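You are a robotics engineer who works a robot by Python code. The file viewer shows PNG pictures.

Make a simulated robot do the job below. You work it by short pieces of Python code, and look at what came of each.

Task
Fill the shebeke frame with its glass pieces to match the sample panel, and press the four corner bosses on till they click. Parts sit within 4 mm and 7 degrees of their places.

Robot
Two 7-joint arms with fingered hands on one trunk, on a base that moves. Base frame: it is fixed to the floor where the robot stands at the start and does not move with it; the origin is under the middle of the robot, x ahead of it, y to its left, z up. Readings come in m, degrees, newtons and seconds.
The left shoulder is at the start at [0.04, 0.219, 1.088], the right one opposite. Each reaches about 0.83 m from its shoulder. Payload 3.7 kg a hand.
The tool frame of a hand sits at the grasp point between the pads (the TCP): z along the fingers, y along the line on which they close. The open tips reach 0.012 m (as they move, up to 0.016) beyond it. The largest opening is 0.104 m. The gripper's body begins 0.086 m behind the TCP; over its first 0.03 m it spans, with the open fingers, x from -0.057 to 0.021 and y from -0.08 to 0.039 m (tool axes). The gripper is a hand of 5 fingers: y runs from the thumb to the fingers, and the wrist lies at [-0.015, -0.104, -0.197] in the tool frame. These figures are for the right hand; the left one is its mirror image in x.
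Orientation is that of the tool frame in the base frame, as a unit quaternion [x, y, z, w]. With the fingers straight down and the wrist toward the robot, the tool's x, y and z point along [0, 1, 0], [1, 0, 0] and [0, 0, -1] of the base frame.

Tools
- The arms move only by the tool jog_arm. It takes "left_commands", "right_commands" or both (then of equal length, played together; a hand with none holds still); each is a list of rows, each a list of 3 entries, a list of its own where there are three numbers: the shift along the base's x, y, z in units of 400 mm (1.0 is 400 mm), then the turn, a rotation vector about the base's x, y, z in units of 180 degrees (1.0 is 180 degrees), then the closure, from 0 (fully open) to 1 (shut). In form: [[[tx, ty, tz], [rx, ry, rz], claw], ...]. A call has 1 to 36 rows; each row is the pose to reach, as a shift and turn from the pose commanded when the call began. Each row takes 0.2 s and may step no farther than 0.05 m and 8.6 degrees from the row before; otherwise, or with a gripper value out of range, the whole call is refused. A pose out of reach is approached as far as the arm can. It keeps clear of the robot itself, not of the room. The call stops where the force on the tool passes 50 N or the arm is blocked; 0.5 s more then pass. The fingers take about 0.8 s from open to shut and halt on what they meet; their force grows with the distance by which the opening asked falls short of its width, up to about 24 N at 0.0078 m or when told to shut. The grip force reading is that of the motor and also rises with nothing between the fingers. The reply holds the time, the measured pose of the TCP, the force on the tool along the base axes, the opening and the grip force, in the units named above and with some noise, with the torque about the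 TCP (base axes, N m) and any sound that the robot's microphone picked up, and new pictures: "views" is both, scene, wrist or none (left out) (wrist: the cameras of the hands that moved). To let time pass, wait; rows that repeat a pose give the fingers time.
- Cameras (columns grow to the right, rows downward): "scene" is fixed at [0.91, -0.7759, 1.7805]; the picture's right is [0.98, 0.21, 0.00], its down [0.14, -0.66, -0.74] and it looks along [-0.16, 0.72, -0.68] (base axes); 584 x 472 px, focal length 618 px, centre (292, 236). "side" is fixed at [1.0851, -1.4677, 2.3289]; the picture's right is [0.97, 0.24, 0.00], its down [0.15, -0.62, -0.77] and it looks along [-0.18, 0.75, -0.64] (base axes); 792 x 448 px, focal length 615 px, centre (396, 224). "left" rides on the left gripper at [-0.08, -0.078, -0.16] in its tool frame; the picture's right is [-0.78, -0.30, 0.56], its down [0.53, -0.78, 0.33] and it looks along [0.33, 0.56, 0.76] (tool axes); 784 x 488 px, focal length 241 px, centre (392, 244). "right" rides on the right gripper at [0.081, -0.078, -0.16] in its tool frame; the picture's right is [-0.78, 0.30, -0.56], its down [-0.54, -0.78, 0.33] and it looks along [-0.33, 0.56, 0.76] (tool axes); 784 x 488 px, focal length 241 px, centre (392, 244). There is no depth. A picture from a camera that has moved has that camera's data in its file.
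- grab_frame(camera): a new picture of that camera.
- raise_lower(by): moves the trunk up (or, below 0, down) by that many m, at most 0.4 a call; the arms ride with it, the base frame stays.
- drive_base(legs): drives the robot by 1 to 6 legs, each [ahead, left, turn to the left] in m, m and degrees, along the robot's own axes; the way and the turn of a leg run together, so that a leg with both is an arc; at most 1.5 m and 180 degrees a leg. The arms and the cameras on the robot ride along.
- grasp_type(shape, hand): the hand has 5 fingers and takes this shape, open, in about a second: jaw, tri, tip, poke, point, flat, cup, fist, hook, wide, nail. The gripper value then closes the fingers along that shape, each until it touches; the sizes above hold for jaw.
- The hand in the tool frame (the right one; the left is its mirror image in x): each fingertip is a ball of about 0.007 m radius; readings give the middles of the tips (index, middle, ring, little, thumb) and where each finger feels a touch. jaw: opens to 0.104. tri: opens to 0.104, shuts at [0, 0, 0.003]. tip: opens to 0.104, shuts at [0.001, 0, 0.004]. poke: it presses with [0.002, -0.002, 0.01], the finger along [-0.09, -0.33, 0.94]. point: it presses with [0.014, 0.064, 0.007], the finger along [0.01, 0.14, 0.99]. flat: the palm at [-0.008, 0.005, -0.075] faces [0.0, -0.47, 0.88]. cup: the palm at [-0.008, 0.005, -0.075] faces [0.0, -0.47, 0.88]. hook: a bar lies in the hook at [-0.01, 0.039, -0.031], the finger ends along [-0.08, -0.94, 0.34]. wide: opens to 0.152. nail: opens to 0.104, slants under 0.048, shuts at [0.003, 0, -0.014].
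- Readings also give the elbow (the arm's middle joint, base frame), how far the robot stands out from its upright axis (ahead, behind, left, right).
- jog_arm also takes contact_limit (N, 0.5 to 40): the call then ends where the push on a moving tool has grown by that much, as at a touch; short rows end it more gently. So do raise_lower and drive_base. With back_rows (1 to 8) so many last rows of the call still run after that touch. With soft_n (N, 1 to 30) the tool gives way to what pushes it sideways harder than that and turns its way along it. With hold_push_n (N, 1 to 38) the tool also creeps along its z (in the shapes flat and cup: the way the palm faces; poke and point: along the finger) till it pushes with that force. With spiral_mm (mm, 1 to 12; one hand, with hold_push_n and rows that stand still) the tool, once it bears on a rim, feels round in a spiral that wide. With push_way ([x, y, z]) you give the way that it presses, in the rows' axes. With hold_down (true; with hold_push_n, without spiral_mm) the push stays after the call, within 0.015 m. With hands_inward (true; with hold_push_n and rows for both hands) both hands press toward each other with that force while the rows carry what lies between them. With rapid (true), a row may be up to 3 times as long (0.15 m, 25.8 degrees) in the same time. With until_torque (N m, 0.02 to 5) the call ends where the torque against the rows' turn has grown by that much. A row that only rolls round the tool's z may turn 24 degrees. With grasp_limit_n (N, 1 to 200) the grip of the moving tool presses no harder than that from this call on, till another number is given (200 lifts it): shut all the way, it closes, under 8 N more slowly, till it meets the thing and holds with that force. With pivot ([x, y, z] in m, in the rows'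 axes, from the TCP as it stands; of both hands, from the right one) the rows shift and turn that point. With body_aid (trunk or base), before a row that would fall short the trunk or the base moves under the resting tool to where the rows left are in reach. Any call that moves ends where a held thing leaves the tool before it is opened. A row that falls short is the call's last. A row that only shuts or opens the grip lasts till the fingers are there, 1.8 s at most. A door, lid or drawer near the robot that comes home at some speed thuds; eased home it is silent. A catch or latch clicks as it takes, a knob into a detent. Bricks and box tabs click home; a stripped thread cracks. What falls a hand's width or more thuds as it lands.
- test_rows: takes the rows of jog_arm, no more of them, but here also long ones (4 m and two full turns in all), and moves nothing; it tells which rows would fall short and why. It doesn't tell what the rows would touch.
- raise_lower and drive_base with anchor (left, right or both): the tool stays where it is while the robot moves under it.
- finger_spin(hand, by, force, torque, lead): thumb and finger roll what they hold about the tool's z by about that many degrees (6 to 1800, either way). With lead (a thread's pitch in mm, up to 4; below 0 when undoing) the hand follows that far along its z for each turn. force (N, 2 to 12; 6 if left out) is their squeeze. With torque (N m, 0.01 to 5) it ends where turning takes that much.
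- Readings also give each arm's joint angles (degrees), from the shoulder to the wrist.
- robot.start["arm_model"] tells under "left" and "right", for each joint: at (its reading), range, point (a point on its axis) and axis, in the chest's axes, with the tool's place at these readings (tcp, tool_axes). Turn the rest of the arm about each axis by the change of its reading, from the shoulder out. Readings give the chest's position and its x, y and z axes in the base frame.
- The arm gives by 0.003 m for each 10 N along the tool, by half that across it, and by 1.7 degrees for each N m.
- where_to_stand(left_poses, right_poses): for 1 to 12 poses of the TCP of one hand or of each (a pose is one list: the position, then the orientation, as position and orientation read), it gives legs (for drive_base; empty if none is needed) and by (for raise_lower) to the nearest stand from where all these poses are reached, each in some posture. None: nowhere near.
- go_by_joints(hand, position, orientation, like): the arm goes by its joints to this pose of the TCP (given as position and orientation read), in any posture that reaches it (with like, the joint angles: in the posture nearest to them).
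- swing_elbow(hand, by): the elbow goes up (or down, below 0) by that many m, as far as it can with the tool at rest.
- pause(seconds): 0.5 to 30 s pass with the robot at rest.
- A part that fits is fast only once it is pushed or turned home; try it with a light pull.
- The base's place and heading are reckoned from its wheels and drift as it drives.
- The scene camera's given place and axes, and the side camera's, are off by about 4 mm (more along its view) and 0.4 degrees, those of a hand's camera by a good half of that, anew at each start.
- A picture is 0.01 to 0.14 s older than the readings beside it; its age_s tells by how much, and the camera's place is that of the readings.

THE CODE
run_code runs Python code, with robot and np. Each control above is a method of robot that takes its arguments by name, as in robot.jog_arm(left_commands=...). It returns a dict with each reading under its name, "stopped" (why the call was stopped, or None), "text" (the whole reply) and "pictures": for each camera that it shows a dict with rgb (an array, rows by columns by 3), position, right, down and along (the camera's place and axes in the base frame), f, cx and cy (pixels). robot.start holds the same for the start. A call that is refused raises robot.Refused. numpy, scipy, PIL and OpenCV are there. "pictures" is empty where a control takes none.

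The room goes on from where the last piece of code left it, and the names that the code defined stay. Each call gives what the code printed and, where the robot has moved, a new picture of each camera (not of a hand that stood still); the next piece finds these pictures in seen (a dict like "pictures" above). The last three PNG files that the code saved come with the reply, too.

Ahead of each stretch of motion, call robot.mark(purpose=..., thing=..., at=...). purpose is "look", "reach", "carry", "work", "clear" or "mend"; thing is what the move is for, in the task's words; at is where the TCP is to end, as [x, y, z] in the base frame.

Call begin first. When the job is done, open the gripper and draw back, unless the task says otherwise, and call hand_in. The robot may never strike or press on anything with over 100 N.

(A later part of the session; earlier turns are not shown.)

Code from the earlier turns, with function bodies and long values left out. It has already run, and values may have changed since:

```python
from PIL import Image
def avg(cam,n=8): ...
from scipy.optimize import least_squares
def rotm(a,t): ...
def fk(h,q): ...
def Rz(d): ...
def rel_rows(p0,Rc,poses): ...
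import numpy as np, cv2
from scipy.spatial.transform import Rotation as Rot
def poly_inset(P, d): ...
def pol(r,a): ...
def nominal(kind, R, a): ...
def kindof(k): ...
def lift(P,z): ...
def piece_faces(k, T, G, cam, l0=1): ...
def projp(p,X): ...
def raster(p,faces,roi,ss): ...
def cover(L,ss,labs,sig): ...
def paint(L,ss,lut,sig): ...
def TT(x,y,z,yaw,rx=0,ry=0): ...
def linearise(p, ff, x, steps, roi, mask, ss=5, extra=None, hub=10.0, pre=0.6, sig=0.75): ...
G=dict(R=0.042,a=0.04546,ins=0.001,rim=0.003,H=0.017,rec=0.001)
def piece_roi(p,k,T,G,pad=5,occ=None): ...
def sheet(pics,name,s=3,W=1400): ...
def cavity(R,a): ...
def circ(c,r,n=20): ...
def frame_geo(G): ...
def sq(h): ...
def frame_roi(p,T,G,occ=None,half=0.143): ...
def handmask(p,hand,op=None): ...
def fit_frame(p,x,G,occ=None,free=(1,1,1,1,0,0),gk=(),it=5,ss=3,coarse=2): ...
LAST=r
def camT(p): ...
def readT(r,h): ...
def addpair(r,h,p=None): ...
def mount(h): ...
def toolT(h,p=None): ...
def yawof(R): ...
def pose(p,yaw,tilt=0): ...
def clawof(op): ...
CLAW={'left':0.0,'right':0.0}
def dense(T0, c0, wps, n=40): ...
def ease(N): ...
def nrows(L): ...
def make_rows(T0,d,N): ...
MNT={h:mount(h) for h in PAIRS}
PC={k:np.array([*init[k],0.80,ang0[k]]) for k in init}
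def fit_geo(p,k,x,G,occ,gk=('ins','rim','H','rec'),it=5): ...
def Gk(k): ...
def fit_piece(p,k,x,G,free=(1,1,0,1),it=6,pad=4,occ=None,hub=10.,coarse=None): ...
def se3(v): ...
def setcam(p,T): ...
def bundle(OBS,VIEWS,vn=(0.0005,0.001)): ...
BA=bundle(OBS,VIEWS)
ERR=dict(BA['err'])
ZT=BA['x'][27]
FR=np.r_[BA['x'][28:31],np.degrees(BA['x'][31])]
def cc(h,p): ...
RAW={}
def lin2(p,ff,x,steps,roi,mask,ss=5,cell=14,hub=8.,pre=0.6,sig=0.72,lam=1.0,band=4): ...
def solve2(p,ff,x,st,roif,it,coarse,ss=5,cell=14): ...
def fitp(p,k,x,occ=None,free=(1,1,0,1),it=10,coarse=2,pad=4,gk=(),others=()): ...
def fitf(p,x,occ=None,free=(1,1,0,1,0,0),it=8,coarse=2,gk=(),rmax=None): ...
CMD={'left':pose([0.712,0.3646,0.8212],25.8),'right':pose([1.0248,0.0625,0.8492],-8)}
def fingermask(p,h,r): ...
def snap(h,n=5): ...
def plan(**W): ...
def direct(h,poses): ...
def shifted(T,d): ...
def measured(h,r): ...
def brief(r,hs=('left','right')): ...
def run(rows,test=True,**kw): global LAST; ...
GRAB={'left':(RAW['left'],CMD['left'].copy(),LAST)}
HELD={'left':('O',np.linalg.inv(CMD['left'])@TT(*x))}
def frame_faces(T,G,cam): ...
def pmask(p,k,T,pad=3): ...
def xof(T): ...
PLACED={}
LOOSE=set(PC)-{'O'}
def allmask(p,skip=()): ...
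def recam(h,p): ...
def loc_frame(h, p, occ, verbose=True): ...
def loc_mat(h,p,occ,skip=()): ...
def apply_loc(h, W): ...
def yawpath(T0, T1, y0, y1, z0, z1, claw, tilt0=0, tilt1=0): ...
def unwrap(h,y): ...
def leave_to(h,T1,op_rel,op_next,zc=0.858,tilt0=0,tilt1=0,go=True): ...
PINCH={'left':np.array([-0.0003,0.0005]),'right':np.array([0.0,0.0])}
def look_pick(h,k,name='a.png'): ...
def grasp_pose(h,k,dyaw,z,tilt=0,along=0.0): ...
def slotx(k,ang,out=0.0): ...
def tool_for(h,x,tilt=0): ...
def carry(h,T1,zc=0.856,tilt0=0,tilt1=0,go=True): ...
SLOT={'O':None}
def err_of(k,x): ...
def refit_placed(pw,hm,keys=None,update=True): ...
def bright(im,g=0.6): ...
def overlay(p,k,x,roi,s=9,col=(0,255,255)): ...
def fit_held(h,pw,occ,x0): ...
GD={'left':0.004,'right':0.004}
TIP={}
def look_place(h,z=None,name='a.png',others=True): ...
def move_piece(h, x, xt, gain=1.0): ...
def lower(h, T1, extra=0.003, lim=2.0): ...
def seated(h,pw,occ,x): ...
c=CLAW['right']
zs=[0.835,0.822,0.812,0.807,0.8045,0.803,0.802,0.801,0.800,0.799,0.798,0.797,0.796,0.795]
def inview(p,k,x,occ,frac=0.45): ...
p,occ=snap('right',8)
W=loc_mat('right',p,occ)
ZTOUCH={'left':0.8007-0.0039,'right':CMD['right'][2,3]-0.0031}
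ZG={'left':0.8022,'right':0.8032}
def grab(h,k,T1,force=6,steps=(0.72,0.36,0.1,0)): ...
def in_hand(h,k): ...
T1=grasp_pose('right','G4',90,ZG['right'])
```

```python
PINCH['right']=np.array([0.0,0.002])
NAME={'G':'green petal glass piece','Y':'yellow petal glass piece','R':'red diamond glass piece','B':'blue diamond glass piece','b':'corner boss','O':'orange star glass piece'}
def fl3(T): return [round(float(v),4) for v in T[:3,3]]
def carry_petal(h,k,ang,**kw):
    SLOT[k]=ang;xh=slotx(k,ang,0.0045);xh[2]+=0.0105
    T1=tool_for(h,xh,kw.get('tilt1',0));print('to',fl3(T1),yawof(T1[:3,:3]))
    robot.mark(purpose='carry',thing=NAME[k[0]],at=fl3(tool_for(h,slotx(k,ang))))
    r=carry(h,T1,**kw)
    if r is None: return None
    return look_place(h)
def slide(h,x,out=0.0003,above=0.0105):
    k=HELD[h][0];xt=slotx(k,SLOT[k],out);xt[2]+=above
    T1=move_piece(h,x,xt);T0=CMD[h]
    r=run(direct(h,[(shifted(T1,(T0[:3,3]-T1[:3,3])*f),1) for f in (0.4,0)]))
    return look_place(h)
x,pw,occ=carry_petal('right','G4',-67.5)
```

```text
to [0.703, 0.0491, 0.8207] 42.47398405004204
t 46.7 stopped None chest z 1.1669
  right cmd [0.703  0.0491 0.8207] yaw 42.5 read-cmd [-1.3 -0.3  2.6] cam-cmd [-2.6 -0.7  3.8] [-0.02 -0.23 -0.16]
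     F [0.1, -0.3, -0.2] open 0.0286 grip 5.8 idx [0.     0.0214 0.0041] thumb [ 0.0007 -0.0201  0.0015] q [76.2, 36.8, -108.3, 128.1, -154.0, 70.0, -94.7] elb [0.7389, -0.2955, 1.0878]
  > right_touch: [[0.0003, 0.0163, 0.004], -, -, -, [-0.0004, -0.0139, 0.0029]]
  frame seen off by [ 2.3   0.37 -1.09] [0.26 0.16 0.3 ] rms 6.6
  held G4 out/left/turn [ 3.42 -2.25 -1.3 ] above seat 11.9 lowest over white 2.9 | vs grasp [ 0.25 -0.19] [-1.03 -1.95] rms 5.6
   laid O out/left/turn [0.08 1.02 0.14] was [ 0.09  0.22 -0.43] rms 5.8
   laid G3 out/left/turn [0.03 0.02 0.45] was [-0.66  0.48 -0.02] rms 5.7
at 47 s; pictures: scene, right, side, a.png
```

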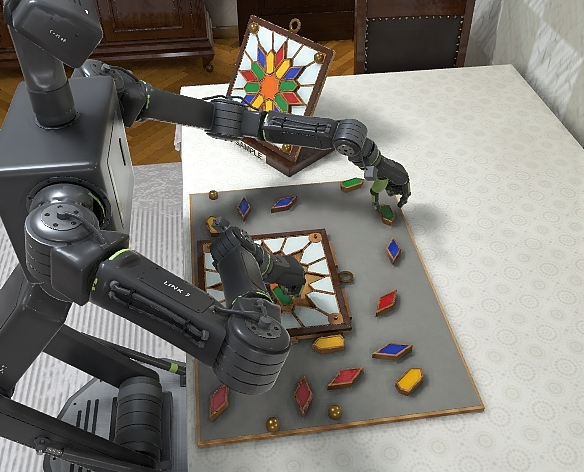

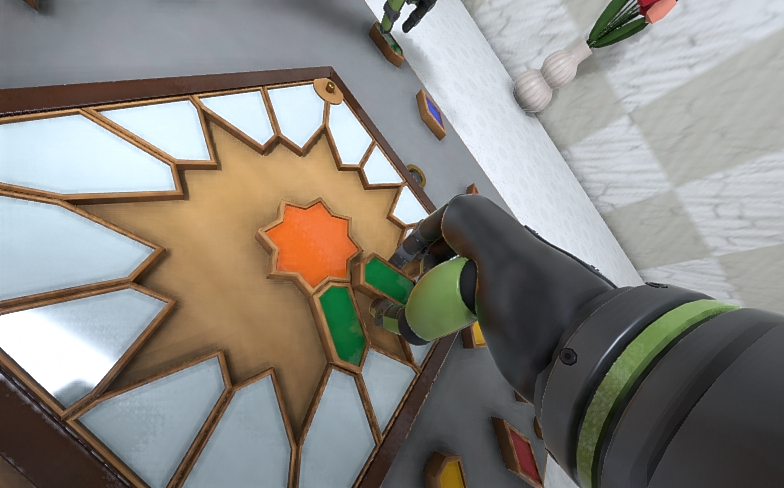

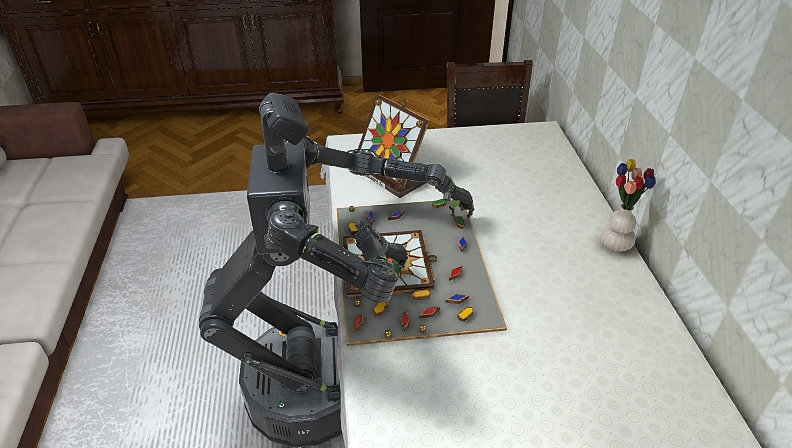

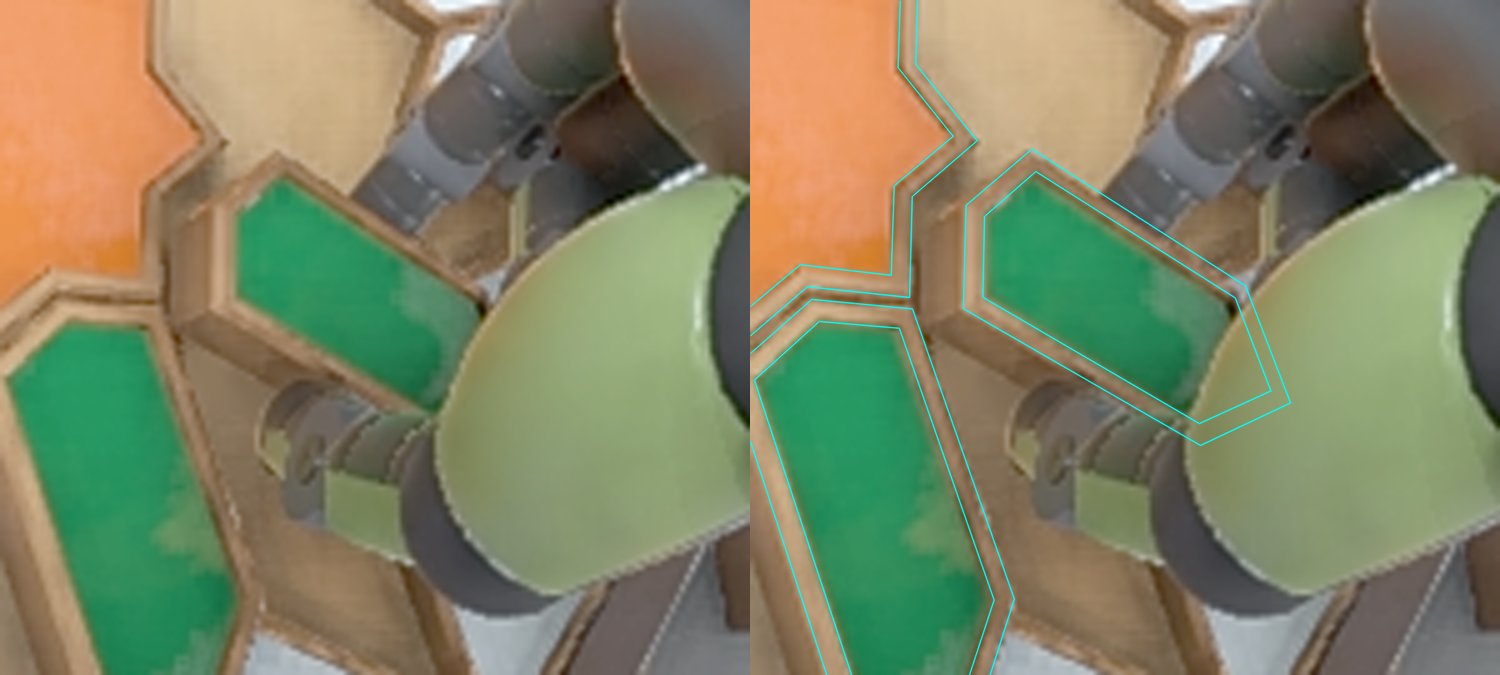

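```python
def settle(h,x,tries=2):
    k=HELD[h][0]
    for i in range(tries):
        x,pw,occ=slide(h,x)
        e=err_of(k,x)
        if abs(e[0])<1.6 and abs(e[1])<1.2 and abs(e[2])<2.2: break
    else:
        print('not aligned');return x,pw,occ,False
    r=lower(h,move_piece(h,x,slotx(k,SLOT[k],0.0)))
    x,pw,occ=look_place(h);xs=seated(h,pw,occ,x)
    return xs,pw,occ,True
xs,pw,occ,ok=settle('right',x)
```

```text
t 47.3 stopped None chest z 1.1669
  right cmd [0.6999 0.0523 0.8207] yaw 43.5 read-cmd [0.9 0.6 1.5] cam-cmd [ 0.9 -1.1  0.1] [-0.14 -0.09  0.04]
     F [-0.1, -0.3, 0.2] open 0.0274 grip 6.1 idx [-0.0002  0.0196  0.0036] thumb [-0.0002 -0.0199  0.003 ] q [76.3, 36.5, -108.5, 127.3, -153.7, 68.6, -96.0] elb [0.7384, -0.2923, 1.09]
  > right_touch: [[0.0, 0.0149, 0.0037], -, -, -, [-0.0001, -0.0154, 0.0027]]
  frame seen off by [-1.05  1.    0.62] [0.08 0.1  0.24] rms 6.4
  held G4 out/left/turn [ 1.73 -0.96  0.3 ] above seat 10.1 lowest over white 1.5 | vs grasp [-0.38 -0.82] [-0.65 -1.31] rms 5.9
   laid O out/left/turn [0.16 0.97 0.06] was [0.08 1.02 0.14] rms 5.9
   laid G3 out/left/turn [ 0.05 -0.02  0.39] was [0.03 0.02 0.45] rms 5.8
t 47.9 stopped None chest z 1.1669
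  right cmd [0.7006 0.053  0.8207] yaw 43.1 read-cmd [0.8 0.1 0.7] cam-cmd [1.9 1.  0.1] [-0.06 -0.21  0.5 ]
     F [-0.5, 0.1, -0.9] open 0.0275 grip 6.6 idx [-0.0002  0.0196  0.0036] thumb [-0.0002 -0.0199  0.003 ] q [76.3, 36.2, -108.4, 127.0, -153.6, 68.7, -95.9] elb [0.7397, -0.2931, 1.0883]
  > right_touch: [[0.0001, 0.0148, 0.0044], -, -, -, [0.0004, -0.0146, 0.0034]]
  frame seen off by [-0.17  0.08  1.12] [-0.37  0.14  0.33] rms 6.6
  held G4 out/left/turn [ 0.82  0.16 -0.73] above seat 9.7 lowest over white -0.2 | vs grasp [-0.28 -1.29] [-1.75 -3.61] rms 5.7
   laid O out/left/turn [ 0.15  1.   -0.03] was [0.16 0.97 0.06] rms 5.7
   laid G3 out/left/turn [0.   0.05 0.27] was [ 0.05 -0.02  0.39] rms 5.8
t 49.7 stopped stopped in row 6 (right hand): the force on the tool changed by as much as was asked; the commanded pose now lies on the row's line, as far along as the tool got chest z 1.1669
  right cmd [0.7009 0.0556 0.813 ] yaw 44.1 read-cmd [0.1 0.2 0.2] cam-cmd [-0.1 -0.2 -0.2] [ 0.01 -0.06  0.01]
     F [-1.2, -1.2, 0.5] open 0.0274 grip 5.4 idx [0.0002 0.0185 0.0032] thumb [-0.0008 -0.021   0.0032] q [75.3, 35.9, -108.9, 126.1, -154.8, 67.8, -96.0] elb [0.7414, -0.2917, 1.0827]
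  > right_touch: [[0.0004, 0.0155, 0.0031], -, -, -, [-0.0017, -0.0149, 0.0027]]
  > stopped in row 6 (right hand): the force on the tool changed by as much as was asked; the commanded pose now lies on the row's line, as far along as the tool got
  frame seen off by [-0.08 -0.87  1.4 ] [0.2  0.13 0.2 ] rms 6.6
  held G4 out/left/turn [-0.32  0.59  1.48] above seat 1.6 lowest over white -8.0 | vs grasp [ 0.05 -1.38] [-0.07 -3.01] rms 7.1
   laid O out/left/turn [-0.19  1.35  0.15] was [ 0.15  1.   -0.03] rms 6.0
   laid G3 out/left/turn [0.08 0.01 0.31] was [0.   0.05 0.27] rms 5.8
  as seated [-0.5   1.21  2.56] rms 7.4
at 50 s; pictures: scene, right, side, a.png
```

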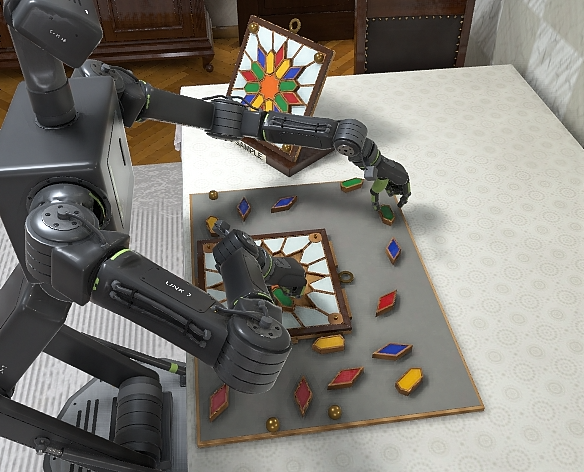

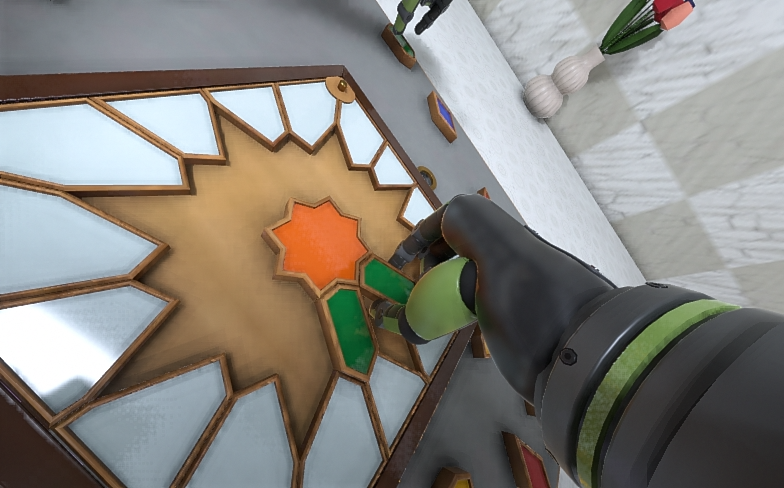

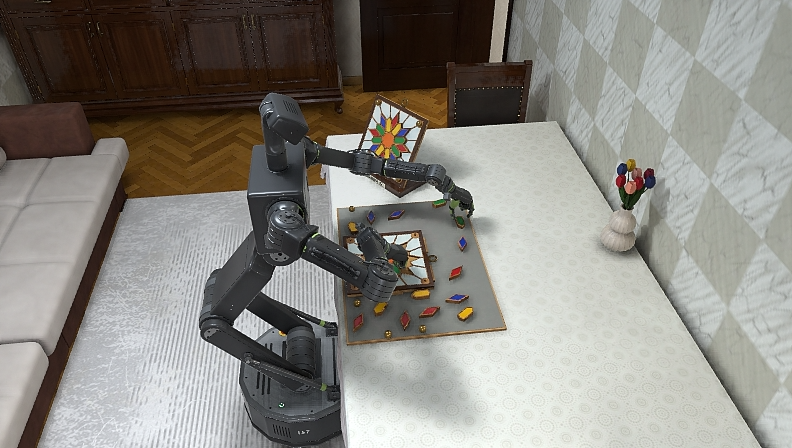

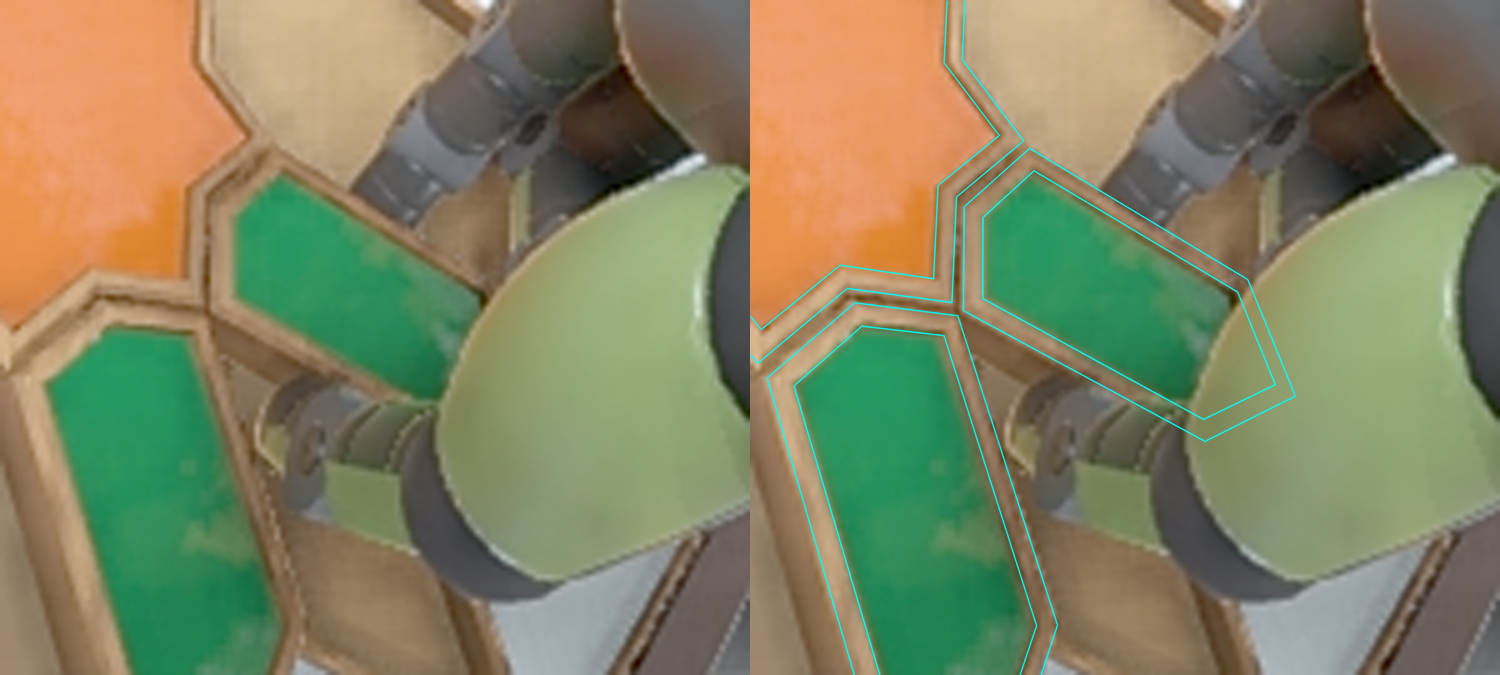

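```python
hm=occ|pmask(pw,'G4',TT(*xs),2)
for j in ['O','G3']:
    xj,rms,pic,A=fitp(pw,j,PLACED[j],hm,free=(1,1,1,1),pad=2,coarse=0,it=14);print(j,err_of(j,xj),(xj[2]-FR[2])*1000,rms)
for j in ['Y3','R2','G2','B1']:
    if inview(pw,j,PC[j],hm):
        xj,rms,pic,A=fitp(pw,j,PC[j],hm,coarse=1,it=14);print(j,np.round((xj-PC[j])*[1000,1000,1000,1],2),rms)
PLACED['G4']=np.r_[x[:2]*0+xs[:2],xs[2],xs[3]-1]
T1=pose([*PC['Y1'][:2],0.828],PC['Y1'][3]-90)
robot.mark(purpose='clear',thing=NAME['G'],at=fl3(T1))
r=leave_to('right',T1,0.035,0.044)
look_pick('right','Y1')
```

```text
O [-1.2   1.16  0.3 ] 8.36573790640216 5.333086233500866
G3 [ 0.08 -0.44  0.37] 7.238380973098701 5.808833049576404
G2 [-0.19 -1.18  0.    2.09] 7.33844673663646
B1 [ 1.15  0.5   0.   -0.08] 7.637829326017421
t 53.6 stopped None chest z 1.1662
  right cmd [ 0.9772 -0.0829  0.828 ] yaw -32.1 read-cmd [ 0.8 -0.   1.4] cam-cmd [ 1.3 -0.8 -0.4] [-0.11  0.11  0.01]
     F [-0.5, 0.0, -0.3] open 0.0447 grip 0.1 idx [0.0004 0.0288 0.0048] thumb [ 0.0005 -0.029   0.0029] q [77.7, 35.9, -96.5, 79.6, -134.6, 82.4, -75.0] elb [0.7405, -0.2888, 1.0958]
  by ['B2', 'R2'] hand is off by [ 1.22 -1.36 -1.25] [ 0.01 -0.02 -0.05] res 0.11
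   Y1 [ 0.9769 -0.0826  0.8028 58.0265] moved [-0.2  0.2] 0.2 rms 4.9
at 54 s; pictures: scene, right, side, a.png
```

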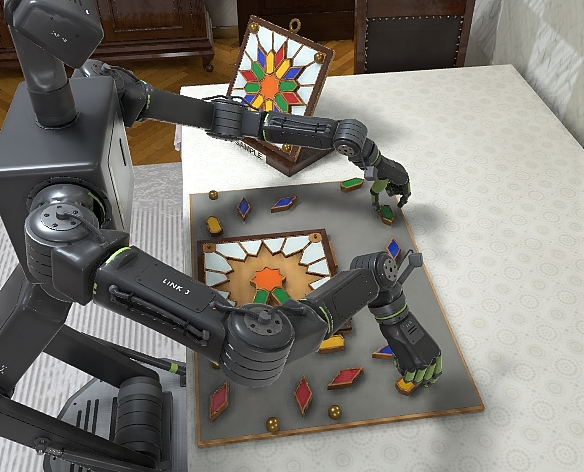

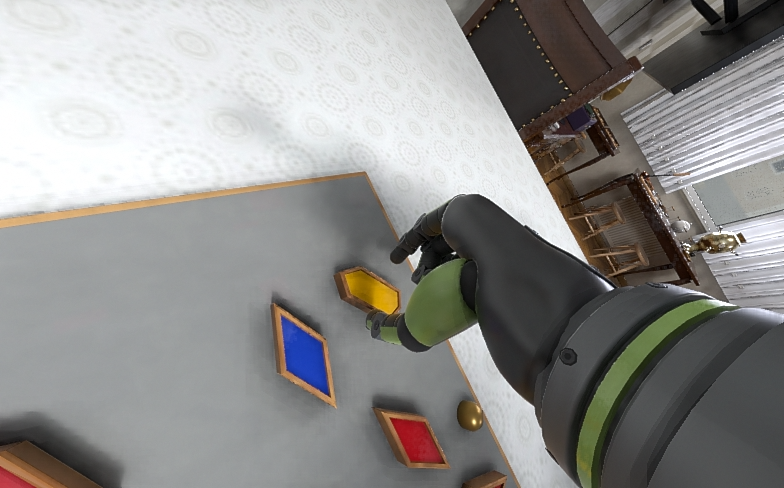

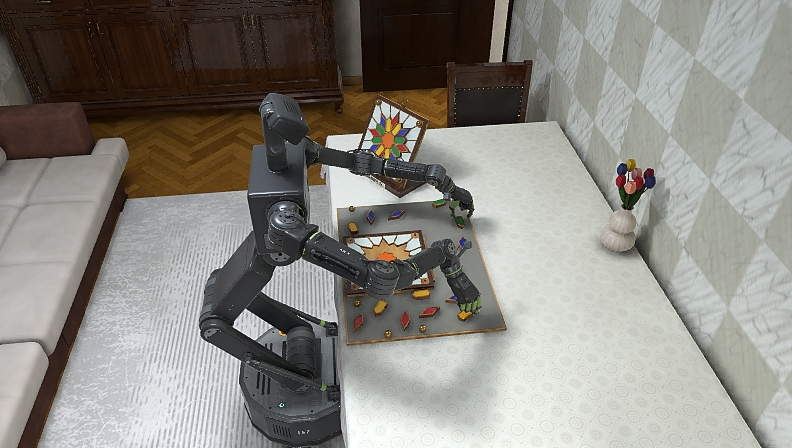

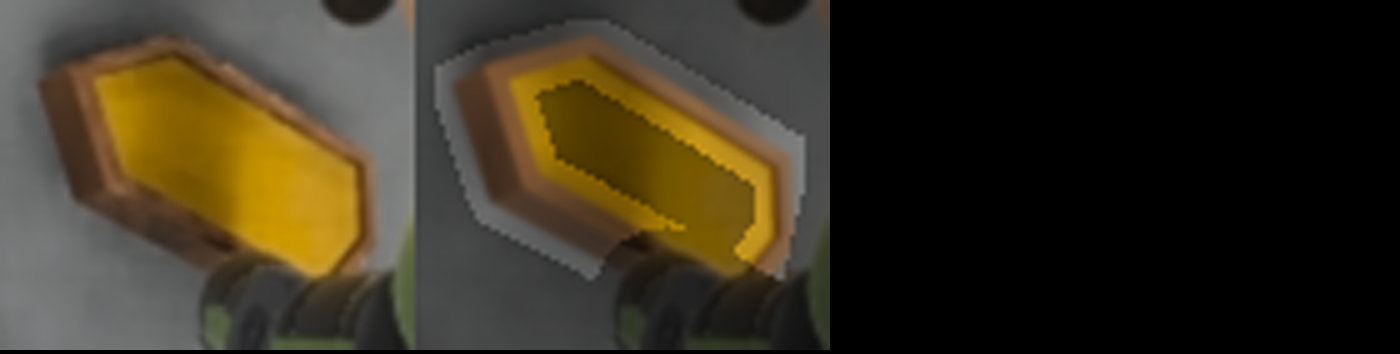

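```python
DZP=0.0073;G['dep']=0.007
for k in PLACED: PLACED[k][2]=FR[2]+DZP
PLACED['O'][:2]+=Rz(FR[3])[:2,:2]@[-0.0005,-0.0001]
T1=grasp_pose('left','G2',90,ZG['left'],along=0.0005)
robot.mark(purpose='reach',thing=NAME['G'],at=fl3(T1))
if grab('left','G2',T1):
    o=carry_petal('left','G2',112.5)
    if o: x,pw,occ=o
```

```text
t 56.4 stopped None chest z 1.1661
  left cmd [0.8804 0.385  0.8022] yaw 22.7 read-cmd [1.1 0.3 2.5] cam-cmd [0.1 0.4 1.4] [ 0.42 -0.1  -0.16]
     F [0.2, 0.1, -0.1] open 0.0243 grip 6.1 idx [-0.0001  0.0177  0.0045] thumb [-0.0004 -0.0217  0.0032] q [54.2, 23.5, -52.0, 63.8, 30.5, -61.1, 35.7] elb [0.4817, 0.3831, 0.9951]
  > left_touch: [[0.0002, 0.0142, 0.0035], -, -, -, [0.0005, -0.0158, 0.0029]]
  by ['B1', 'G1'] hand is off by [ 0.16 -0.64  0.42] [ 0.    0.01 -0.02] res 0.02
  held G2 shift on closing [-1.99 -0.9 ] -0.06 in tool [ 0.79  0.91 -0.2 ] rms 3.7
to [0.6142, 0.1487, 0.8222] -136.82720449716493
t 62.6 stopped None chest z 1.1662
  left cmd [0.6142 0.1487 0.8222] yaw -136.8 read-cmd [-0.5  1.9  1.9] cam-cmd [0.4 2.5 1. ] [-0.32  0.19  0.05]
     F [-0.1, 0.7, -0.4] open 0.0238 grip 6.5 idx [-0.0001  0.0177  0.0045] thumb [-0.0004 -0.0217  0.0032] q [55.0, 27.3, -70.0, 96.8, 97.3, -96.7, -90.3] elb [0.4722, 0.3977, 0.9978]
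  > left_touch: [[-0.0004, 0.0138, 0.0038], -, -, -, [0.0003, -0.0162, 0.0028]]
  frame seen off by [-0.42 -3.77 -1.31] [ 0.04  0.35 -0.33] rms 6.8
  held G2 out/left/turn [ 6.43 -2.85  1.72] above seat 11.6 lowest over white 2.8 | vs grasp [ 0.25 -0.58] [1.76 2.98] rms 6.2
at 63 s; pictures: scene, left, side, a.png
```

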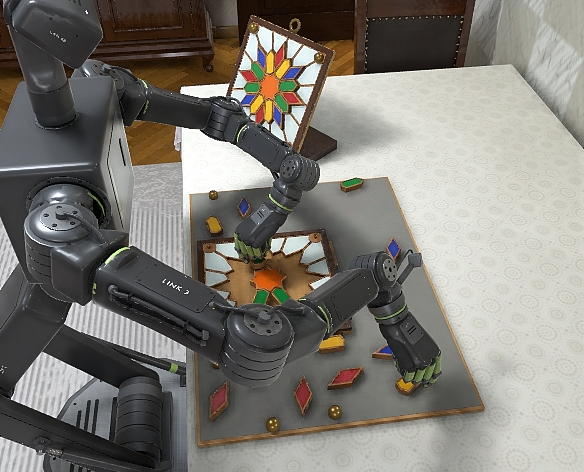

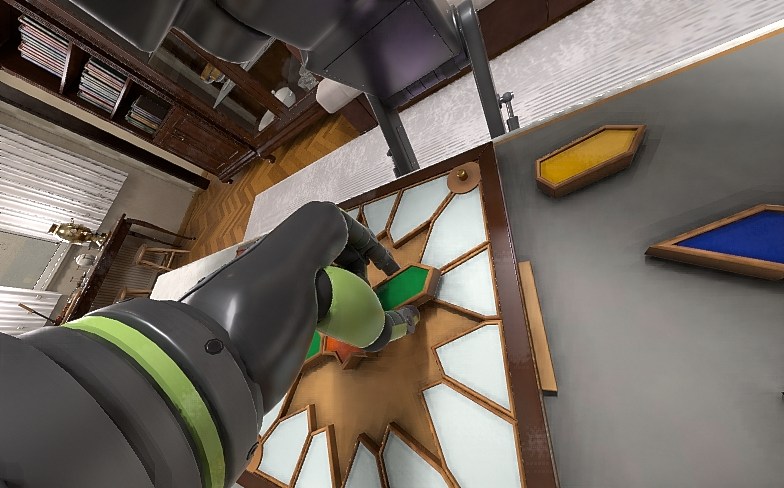

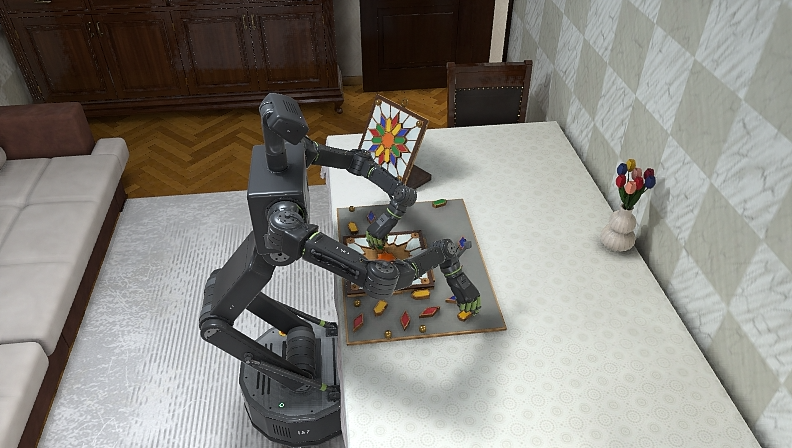

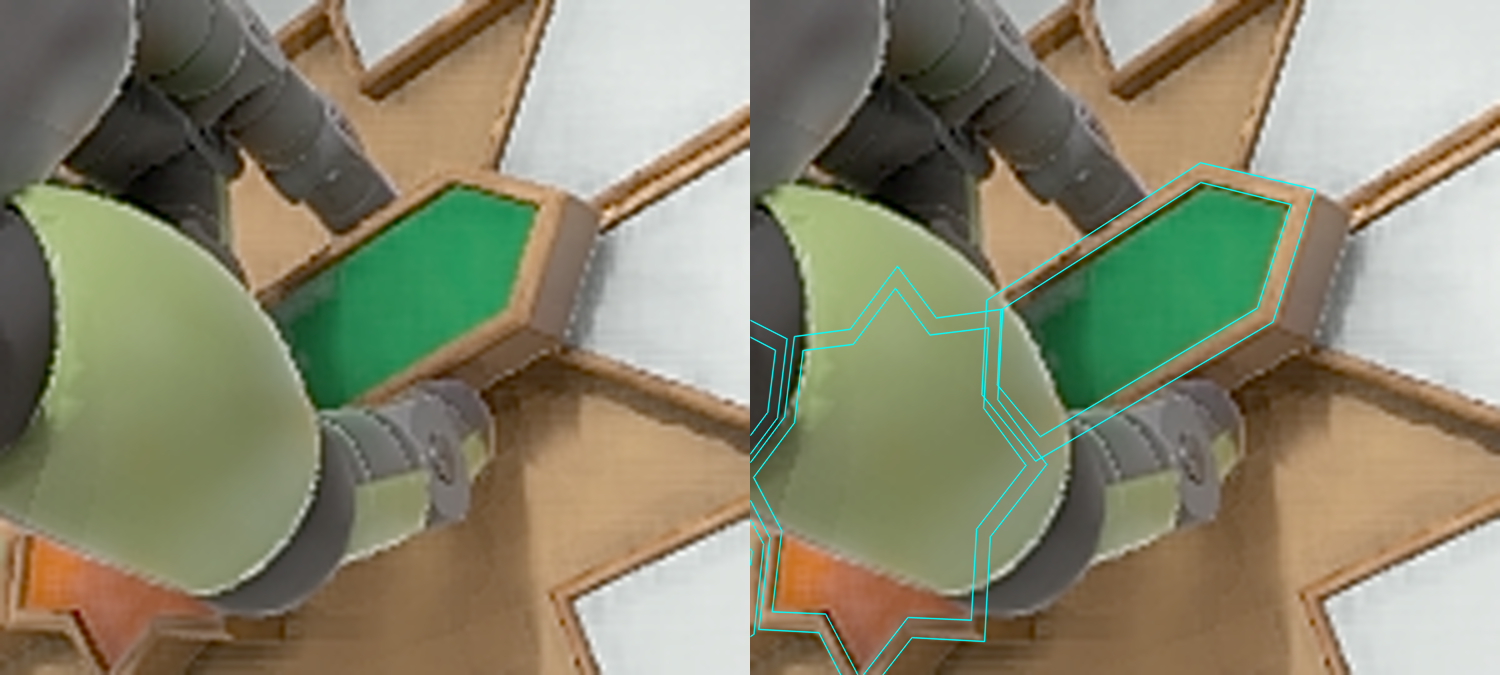

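```python
PINCH['left']=np.array([-0.0003,0.002])
def fit_held(h,pw,occ,x0):
    k=HELD[h][0];x0=np.array(x0,float)
    T0=TT(*x0);ax=(CMD[h][:3,:3]@[0,1,0]);piv=x0[:3]-[0,0,GD[h]]
    def Tof(v):
        R=Rz(v[2])@rotm(ax,np.radians(v[3]));T=np.eye(4);T[:3,:3]=R@T0[:3,:3];T[:3,3]=piv+[v[0],v[1],0]+R@(x0[:3]-piv);return T
    st=np.array([.0003,.0003,.6,1.0])
    v,rms,pic,A=solve2(pw,lambda v:piece_faces(k,Tof(v),G,pw['position'])[0],np.array([0,0,0,TIP.get(h,0.)]),st,lambda v:piece_roi(pw,k,Tof(v),G,1,occ),14,1)
    C=np.linalg.inv(A+np.diag(1/st**2));v=v-C[:,2]/C[2,2]*np.clip(v[2],-2,2)*0.6
    TIP[h]=v[3]
    return x0+[v[0],v[1],0,v[2]],Tof(v),v,rms,pic
x,pw,occ=look_place('left')
def settle(h,x,tries=2):
    k=HELD[h][0]
    for i in range(tries):
        x,pw,occ=slide(h,x,out=0.0002,above=0.0098)
        e=err_of(k,x)
        if abs(e[0])<1.9 and abs(e[1])<1.3 and abs(e[2])<2.5: break
    else:
        print('not aligned');return x,pw,occ,False
    r=lower(h,move_piece(h,x,slotx(k,SLOT[k],0.0),gain=0.85))
    x,pw,occ=look_place(h);xs=seated(h,pw,occ,x)
    return xs,pw,occ,True
xs,pw,occ,ok=settle('left',x)
```

```text
frame seen off by [ 0.12  0.11 -0.3 ] [ 0.04  0.32 -0.37] rms 6.9
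  held G2 out/left/turn [ 6.86 -2.84  0.12] above seat 11.6 lowest over white 4.4 | vs grasp [-0.05 -0.35] [0.2  0.48] rms 7.7
t 63.3 stopped None chest z 1.1664
  left cmd [0.6172 0.1459 0.8215] yaw -137.0 read-cmd [-0.1 -1.2  2.6] cam-cmd [-0.3 -1.3 -0.2] [-0.29  0.18  0.16]
     F [-0.2, -0.5, -1.2] open 0.0241 grip 6.3 idx [-0.0001  0.0177  0.0045] thumb [-0.0004 -0.0217  0.0032] q [55.0, 26.1, -70.3, 96.0, 96.9, -96.4, -90.0] elb [0.475, 0.3945, 0.9955]
  > left_touch: [[-0.0005, 0.014, 0.0044], -, -, -, [-0.0004, -0.0164, 0.0033]]
  frame seen off by [-0.21 -1.24 -0.19] [-0.13  0.32 -0.49] rms 6.8
  held G2 out/left/turn [ 1.02 -1.08  0.29] above seat 9.8 lowest over white 2.5 | vs grasp [-0.03 -0.29] [0.36 0.76] rms 6.2
t 65.2 stopped stopped in row 7 (left hand): the force on the tool changed by as much as was asked; the commanded pose now lies on the row's line, as far along as the tool got chest z 1.1664
  left cmd [0.6165 0.1437 0.8128] yaw -137.3 read-cmd [-0.4 -0.7  0.4] cam-cmd [ 0.4  0.7 -0.4] [ 0.   -0.06  0.01]
     F [-0.2, -0.4, 1.3] open 0.0237 grip 6.5 idx [-0.0001  0.0177  0.0045] thumb [-0.0004 -0.0217  0.0032] q [54.4, 25.7, -70.8, 95.2, 96.0, -96.1, -91.1] elb [0.474, 0.3882, 0.9907]
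  > left_touch: [[0.0008, 0.014, 0.0045], -, -, -, [-0.0001, -0.0153, 0.0031]]
  > stopped in row 7 (left hand): the force on the tool changed by as much as was asked; the commanded pose now lies on the row's line, as far along as the tool got
  frame seen off by [ 0.59  0.66 -0.08] [ 0.26  0.27 -0.46] rms 7.0
  held G2 out/left/turn [-0.88  0.59  2.52] above seat 1.1 lowest over white -9.6 | vs grasp [ 0.46 -1.16] [3.1  6.13] rms 7.2
  as seated [ 0.06  0.97 -0.09] rms 7.6
at 65 s; pictures: scene, left, side, a.png
```

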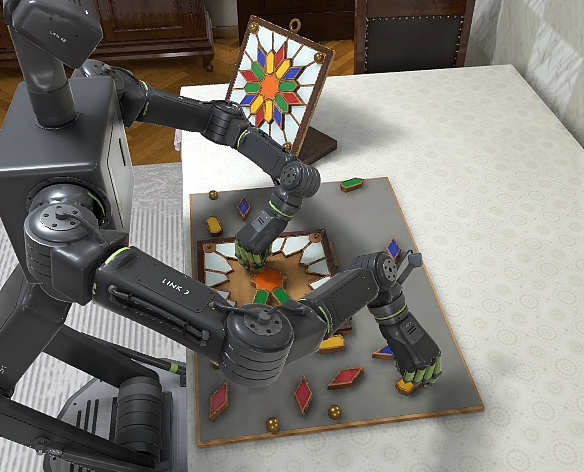

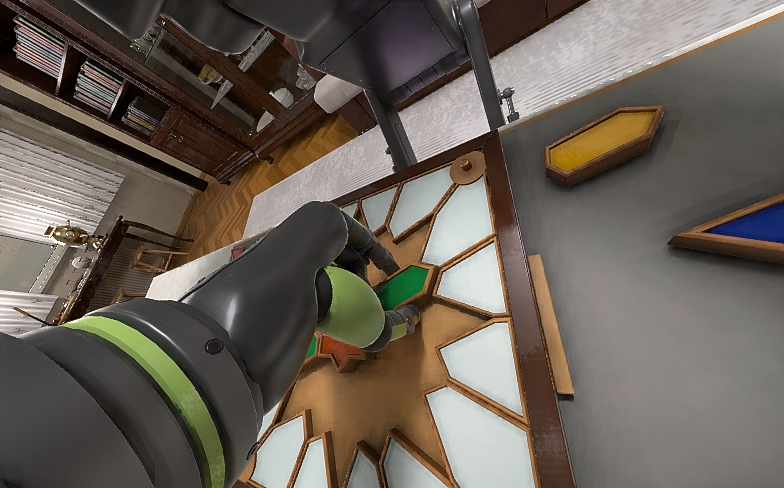

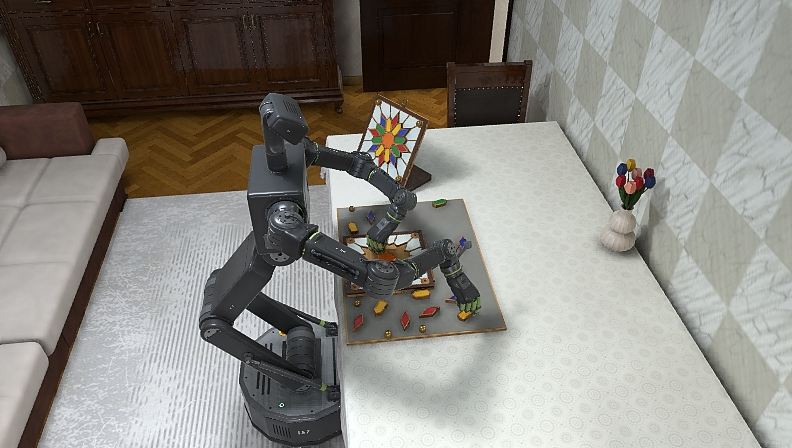

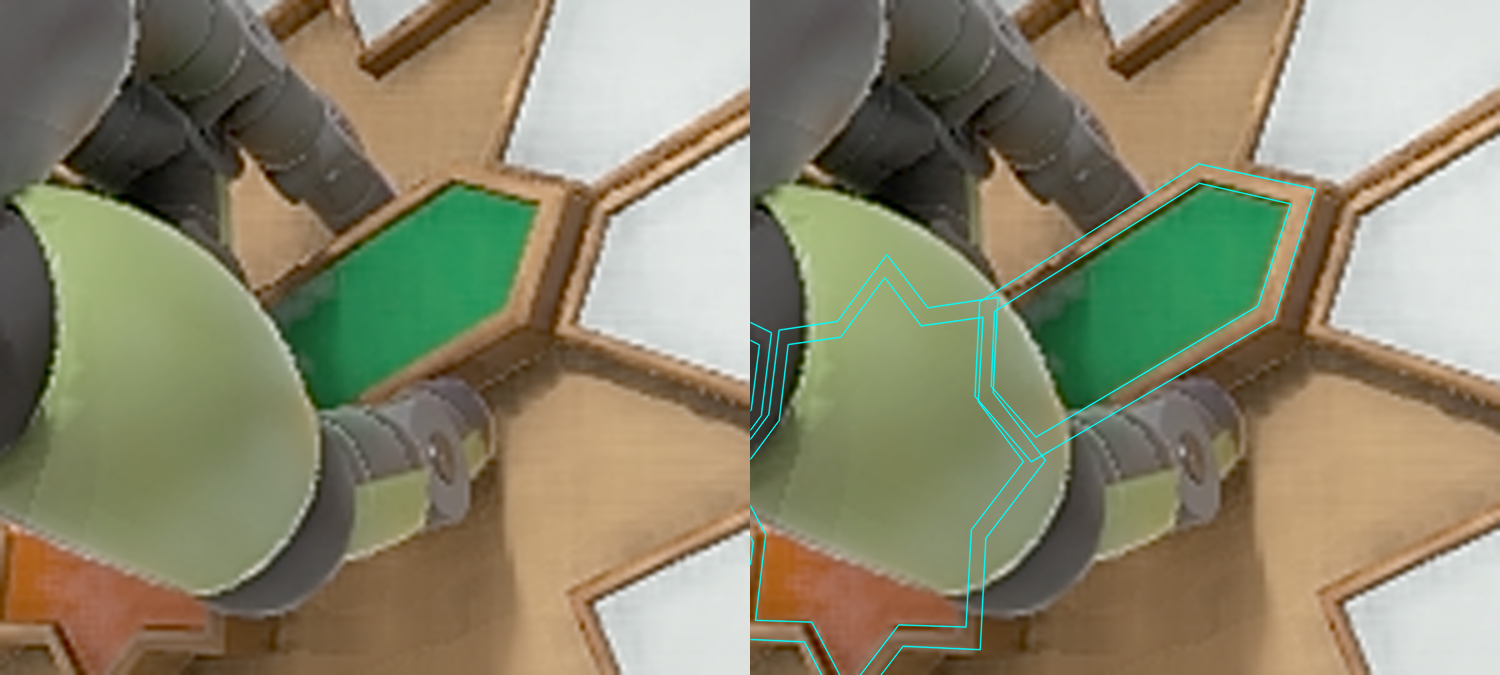

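```python
PLACED['G2']=xs
scw=dict(BA['cam']['sc']);l1w=dict(BA['cam']['l1'])
loc=np.array([[.122,.122,.008],[.122,-.122,.008],[-.122,-.122,.008],[-.122,.122,.008]])  # x up, y to the viewer's left, z out
px=np.array([[322,135],[716,318],[522,857],[162,648]])/6+[200,5]
def res(v):
    T=se3(v);X=loc@T[:3,:3].T+T[:3,3]
    return np.r_[(projp(scw,X)-px).ravel(),projp(l1w,X[2])[0]-[414,318],projp(l1w,X[3])[0]-[360,435]]
best=None
for yw in (-140,-120,-100):
    zax=np.r_[pol(np.cos(.5),yw),np.sin(.5)];xax=np.r_[-pol(np.sin(.5),yw),np.cos(.5)]
    s=least_squares(res,np.r_[0.55,0.65,0.93,Rot.from_matrix(np.c_[xax,np.cross(zax,xax),zax]).as_rotvec()])
    if best is None or s.cost<best.cost: best=s
TS=se3(best.x);print(np.round(best.fun,1));print(np.round(np.c_[sq(0.15),np.zeros(4)]@TS[:3,:3].T+TS[:3,3],3),TS[:3,2])
def dsample(X):
    q=(np.atleast_2d(X)-TS[:3,3])@TS[:3,:3];d=np.maximum(np.abs(q-[0,0,-.003])-[.15,.15,.015],0);return np.linalg.norm(d,axis=1)
for tilt in (0,10,15,20):
    T=pose([*PC['G1'][:2],0.802],PC['G1'][3]-90,tilt)
    P_=np.array([[0.015,-0.104,-0.197],[0.01,-0.07,-0.15],[0.02,-0.03,-0.10],[0.055,0,-0.09],[0,-0.06,-0.06],[-0.08,-0.078,-0.16]])@T[:3,:3].T+T[:3,3]
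    print(tilt,np.round(P_[0],3),np.round(dsample(P_),3),'forearm',np.round(dsample(np.linspace(P_[0],[0.45,0.42,1.0],6)),3))
```

```text
[-0.1  0.2  0.  -0.   0.1 -0.1 -0.1 -0.3  0.1  0.1  0.1 -0.1]
[[0.441 0.804 1.079]
 [0.364 0.687 0.814]
 [0.618 0.526 0.812]
 [0.694 0.643 1.077]] [-0.47070797 -0.74910383  0.4661303 ]
0 [0.728 0.575 0.999] [0.066 0.097 0.139 0.182 0.106 0.083] forearm [0.066 0.051 0.086 0.136 0.185 0.235]
10 [0.701 0.553 0.999] [0.057 0.088 0.133 0.174 0.101 0.089] forearm [0.057 0.065 0.103 0.147 0.191 0.235]
15 [0.688 0.542 0.996] [0.057 0.085 0.13  0.17  0.099 0.091] forearm [0.057 0.074 0.111 0.152 0.193 0.235]
20 [0.675 0.532 0.992] [0.06  0.083 0.127 0.167 0.097 0.093] forearm [0.06  0.082 0.119 0.157 0.196 0.235]
at 65 s; pictures: none, as the robot has not moved
```

```python
def arm_pts(h,r=None,q=None):
    r=r or LAST;q=np.radians(r[h+'_joint angles']) if q is None else q
    pp,RR,ps,ax=fk(h,q);C=np.array(r['chest axes']).T;o=np.array(r['chest position'])
    return ps@C.T+o,ax@C.T,C@pp+o
scn=avg('scene',4)[0];scn.update({k:scw[k] for k in('position','right','down','along')})
sdn=avg('side',4)[0];sdn.update({k:BA['cam']['sd'][k] for k in('position','right','down','along')})
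im=cv2.resize(bright(scn['rgb']),None,fx=3,fy=3,interpolation=cv2.INTER_CUBIC)
for h in ('left','right'):
    ps,ax,tcp=arm_pts(h);print(h,np.round(ps[[3,4,5,6]],3),np.round(tcp,3))
    for X in (ps[3],(ps[3]+ps[5])/2,ps[5]):
        q=projp(scn,X)[0]*3;z=(X-scn['position'])@scn['along']
        for rad,col in((0.04,(255,255,0)),(0.055,(255,0,0))): cv2.circle(im,(int(q[0]),int(q[1])),int(3*rad*scn['f']/z),col,1)
Image.fromarray(im[150:1250,300:1450]).save('a.png')
def tr(h,seq):
    old=CMD[h];poses=[(T[:3,3],T[:3,:3],CLAW[h]) for T in seq]
    return robot.test_rows(**{h+'_commands':rel_rows(old[:3,3],old[:3,:3],poses)})['text'].split('\n')[0]
g=PC['G1']
print(tr('left',[pose([0.68,0.25,0.86],-60),pose([0.75,0.4,0.86],30),pose([*g[:2],0.86],129),pose([*g[:2],0.802],129),pose([0.75,0.4,0.86],30),pose([0.7,0.3,0.86],-80),pose([*slotx('G1',67.5)[:2],0.82],-182)]))
for yw,tl in [(-51,0),(-61,0),(-61,-8),(-65,0)]: print(yw,tl,tr('left',[pose([0.7,0.3,0.86],-90),pose([*g[:2],0.802],yw,tl)]))
```

```text
left [[0.478 0.388 0.994]
 [0.558 0.337 0.99 ]
 [0.704 0.202 1.005]
 [0.68  0.179 0.961]] [0.617 0.141 0.808]
right [[ 0.746 -0.289  1.098]
 [ 0.801 -0.216  1.071]
 [ 0.882 -0.042  1.019]
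 [ 0.91  -0.059  0.975]] [ 0.978 -0.085  0.822]
left hand would fall short: row 3, 4, 5 (row 3: joint 4 at its end (1 is at the shoulder); short by 0.049 m and 139.0 degrees; another posture of the arm reaches the last pose; with body_aid the robot looks for a place from which the rows are in reach)
-51 0 every row is in reach
-61 0 left hand would fall short: row 2 (row 2: the arm is stretched; short by 0.008 m and 1.0 degrees; the last pose is in reach with the trunk moved by -0.05 m; with body_aid the robot looks for a place from which the rows are in reach)
-61 -8 left hand would fall short: row 2 (row 2: the arm is stretched; short by 0.041 m and 6.0 degrees; no clear posture reaches the last pose from here; it does with the base 0.1 m ahead and 0.0 to the left; it does with the tool turned by [29.0, -8.0, -3.0] degrees about the base axes; with body_aid the robot looks for a place from which the rows are in reach)
-65 0 left hand would fall short: row 2 (row 2: the arm is stretched; short by 0.017 m and 2.0 degrees; the last pose is in reach with the trunk moved by -0.1 m; with body_aid the robot looks for a place from which the rows are in reach)
at 65 s; pictures: scene, side, a.png
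```

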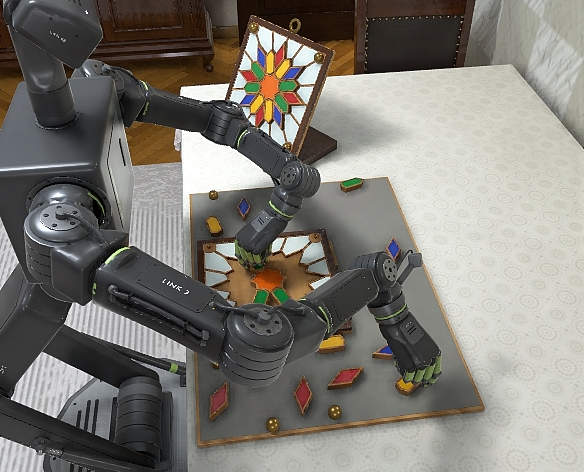

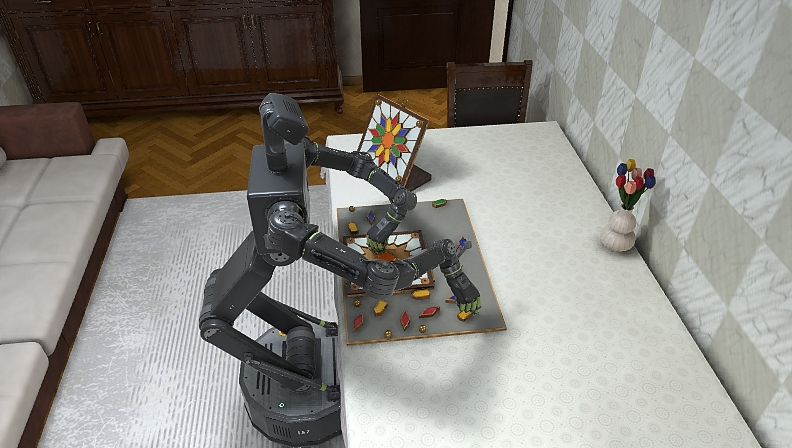

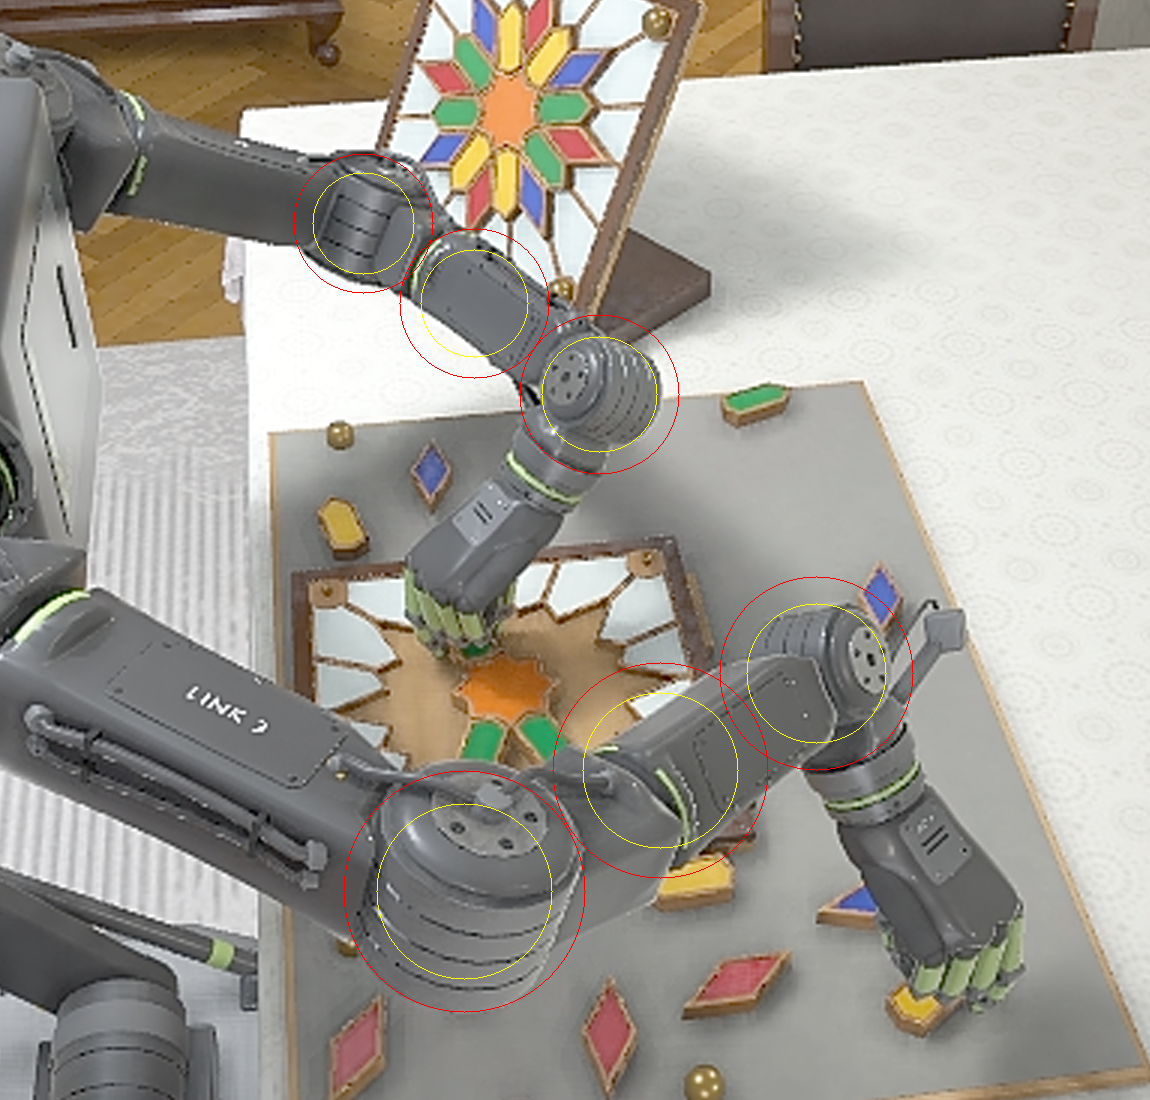

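```python
def unwrap(h,y):
    c=-30 if h=='left' else 80
    return (y-c+180)%360+c-180
T1=pose([*PC['Y4'][:2],0.828],PC['Y4'][3]+90)
robot.mark(purpose='clear',thing=NAME['G'],at=fl3(T1))
r=leave_to('left',T1,0.035,0.044)
if r: look_pick('left','Y4')
```

```text
t 68.1 stopped None chest z 1.1648
  left cmd [0.4867 0.2514 0.828 ] yaw -145.6 read-cmd [-0.7 -4.5  1.7] cam-cmd [ 0.4 -1.9 -0.1] [-0.46  0.02  0.2 ]
     F [0.0, 0.4, -0.5] open 0.0418 grip 0.0 idx [0.     0.0281 0.0038] thumb [ 0.0001 -0.0284  0.0033] q [45.9, 53.7, -65.9, 120.4, 98.8, -99.3, -101.1] elb [0.3448, 0.4724, 1.0239]
  by ['B4'] hand is off by [ 0.07  0.65 -0.02] [0. 0. 0.] res 0.0
   Y4 [  0.4863   0.2527   0.8028 123.2316] moved [-0.4  1.3] -1.2 rms 3.8
at 68 s; pictures: scene, left, side, a.png
```

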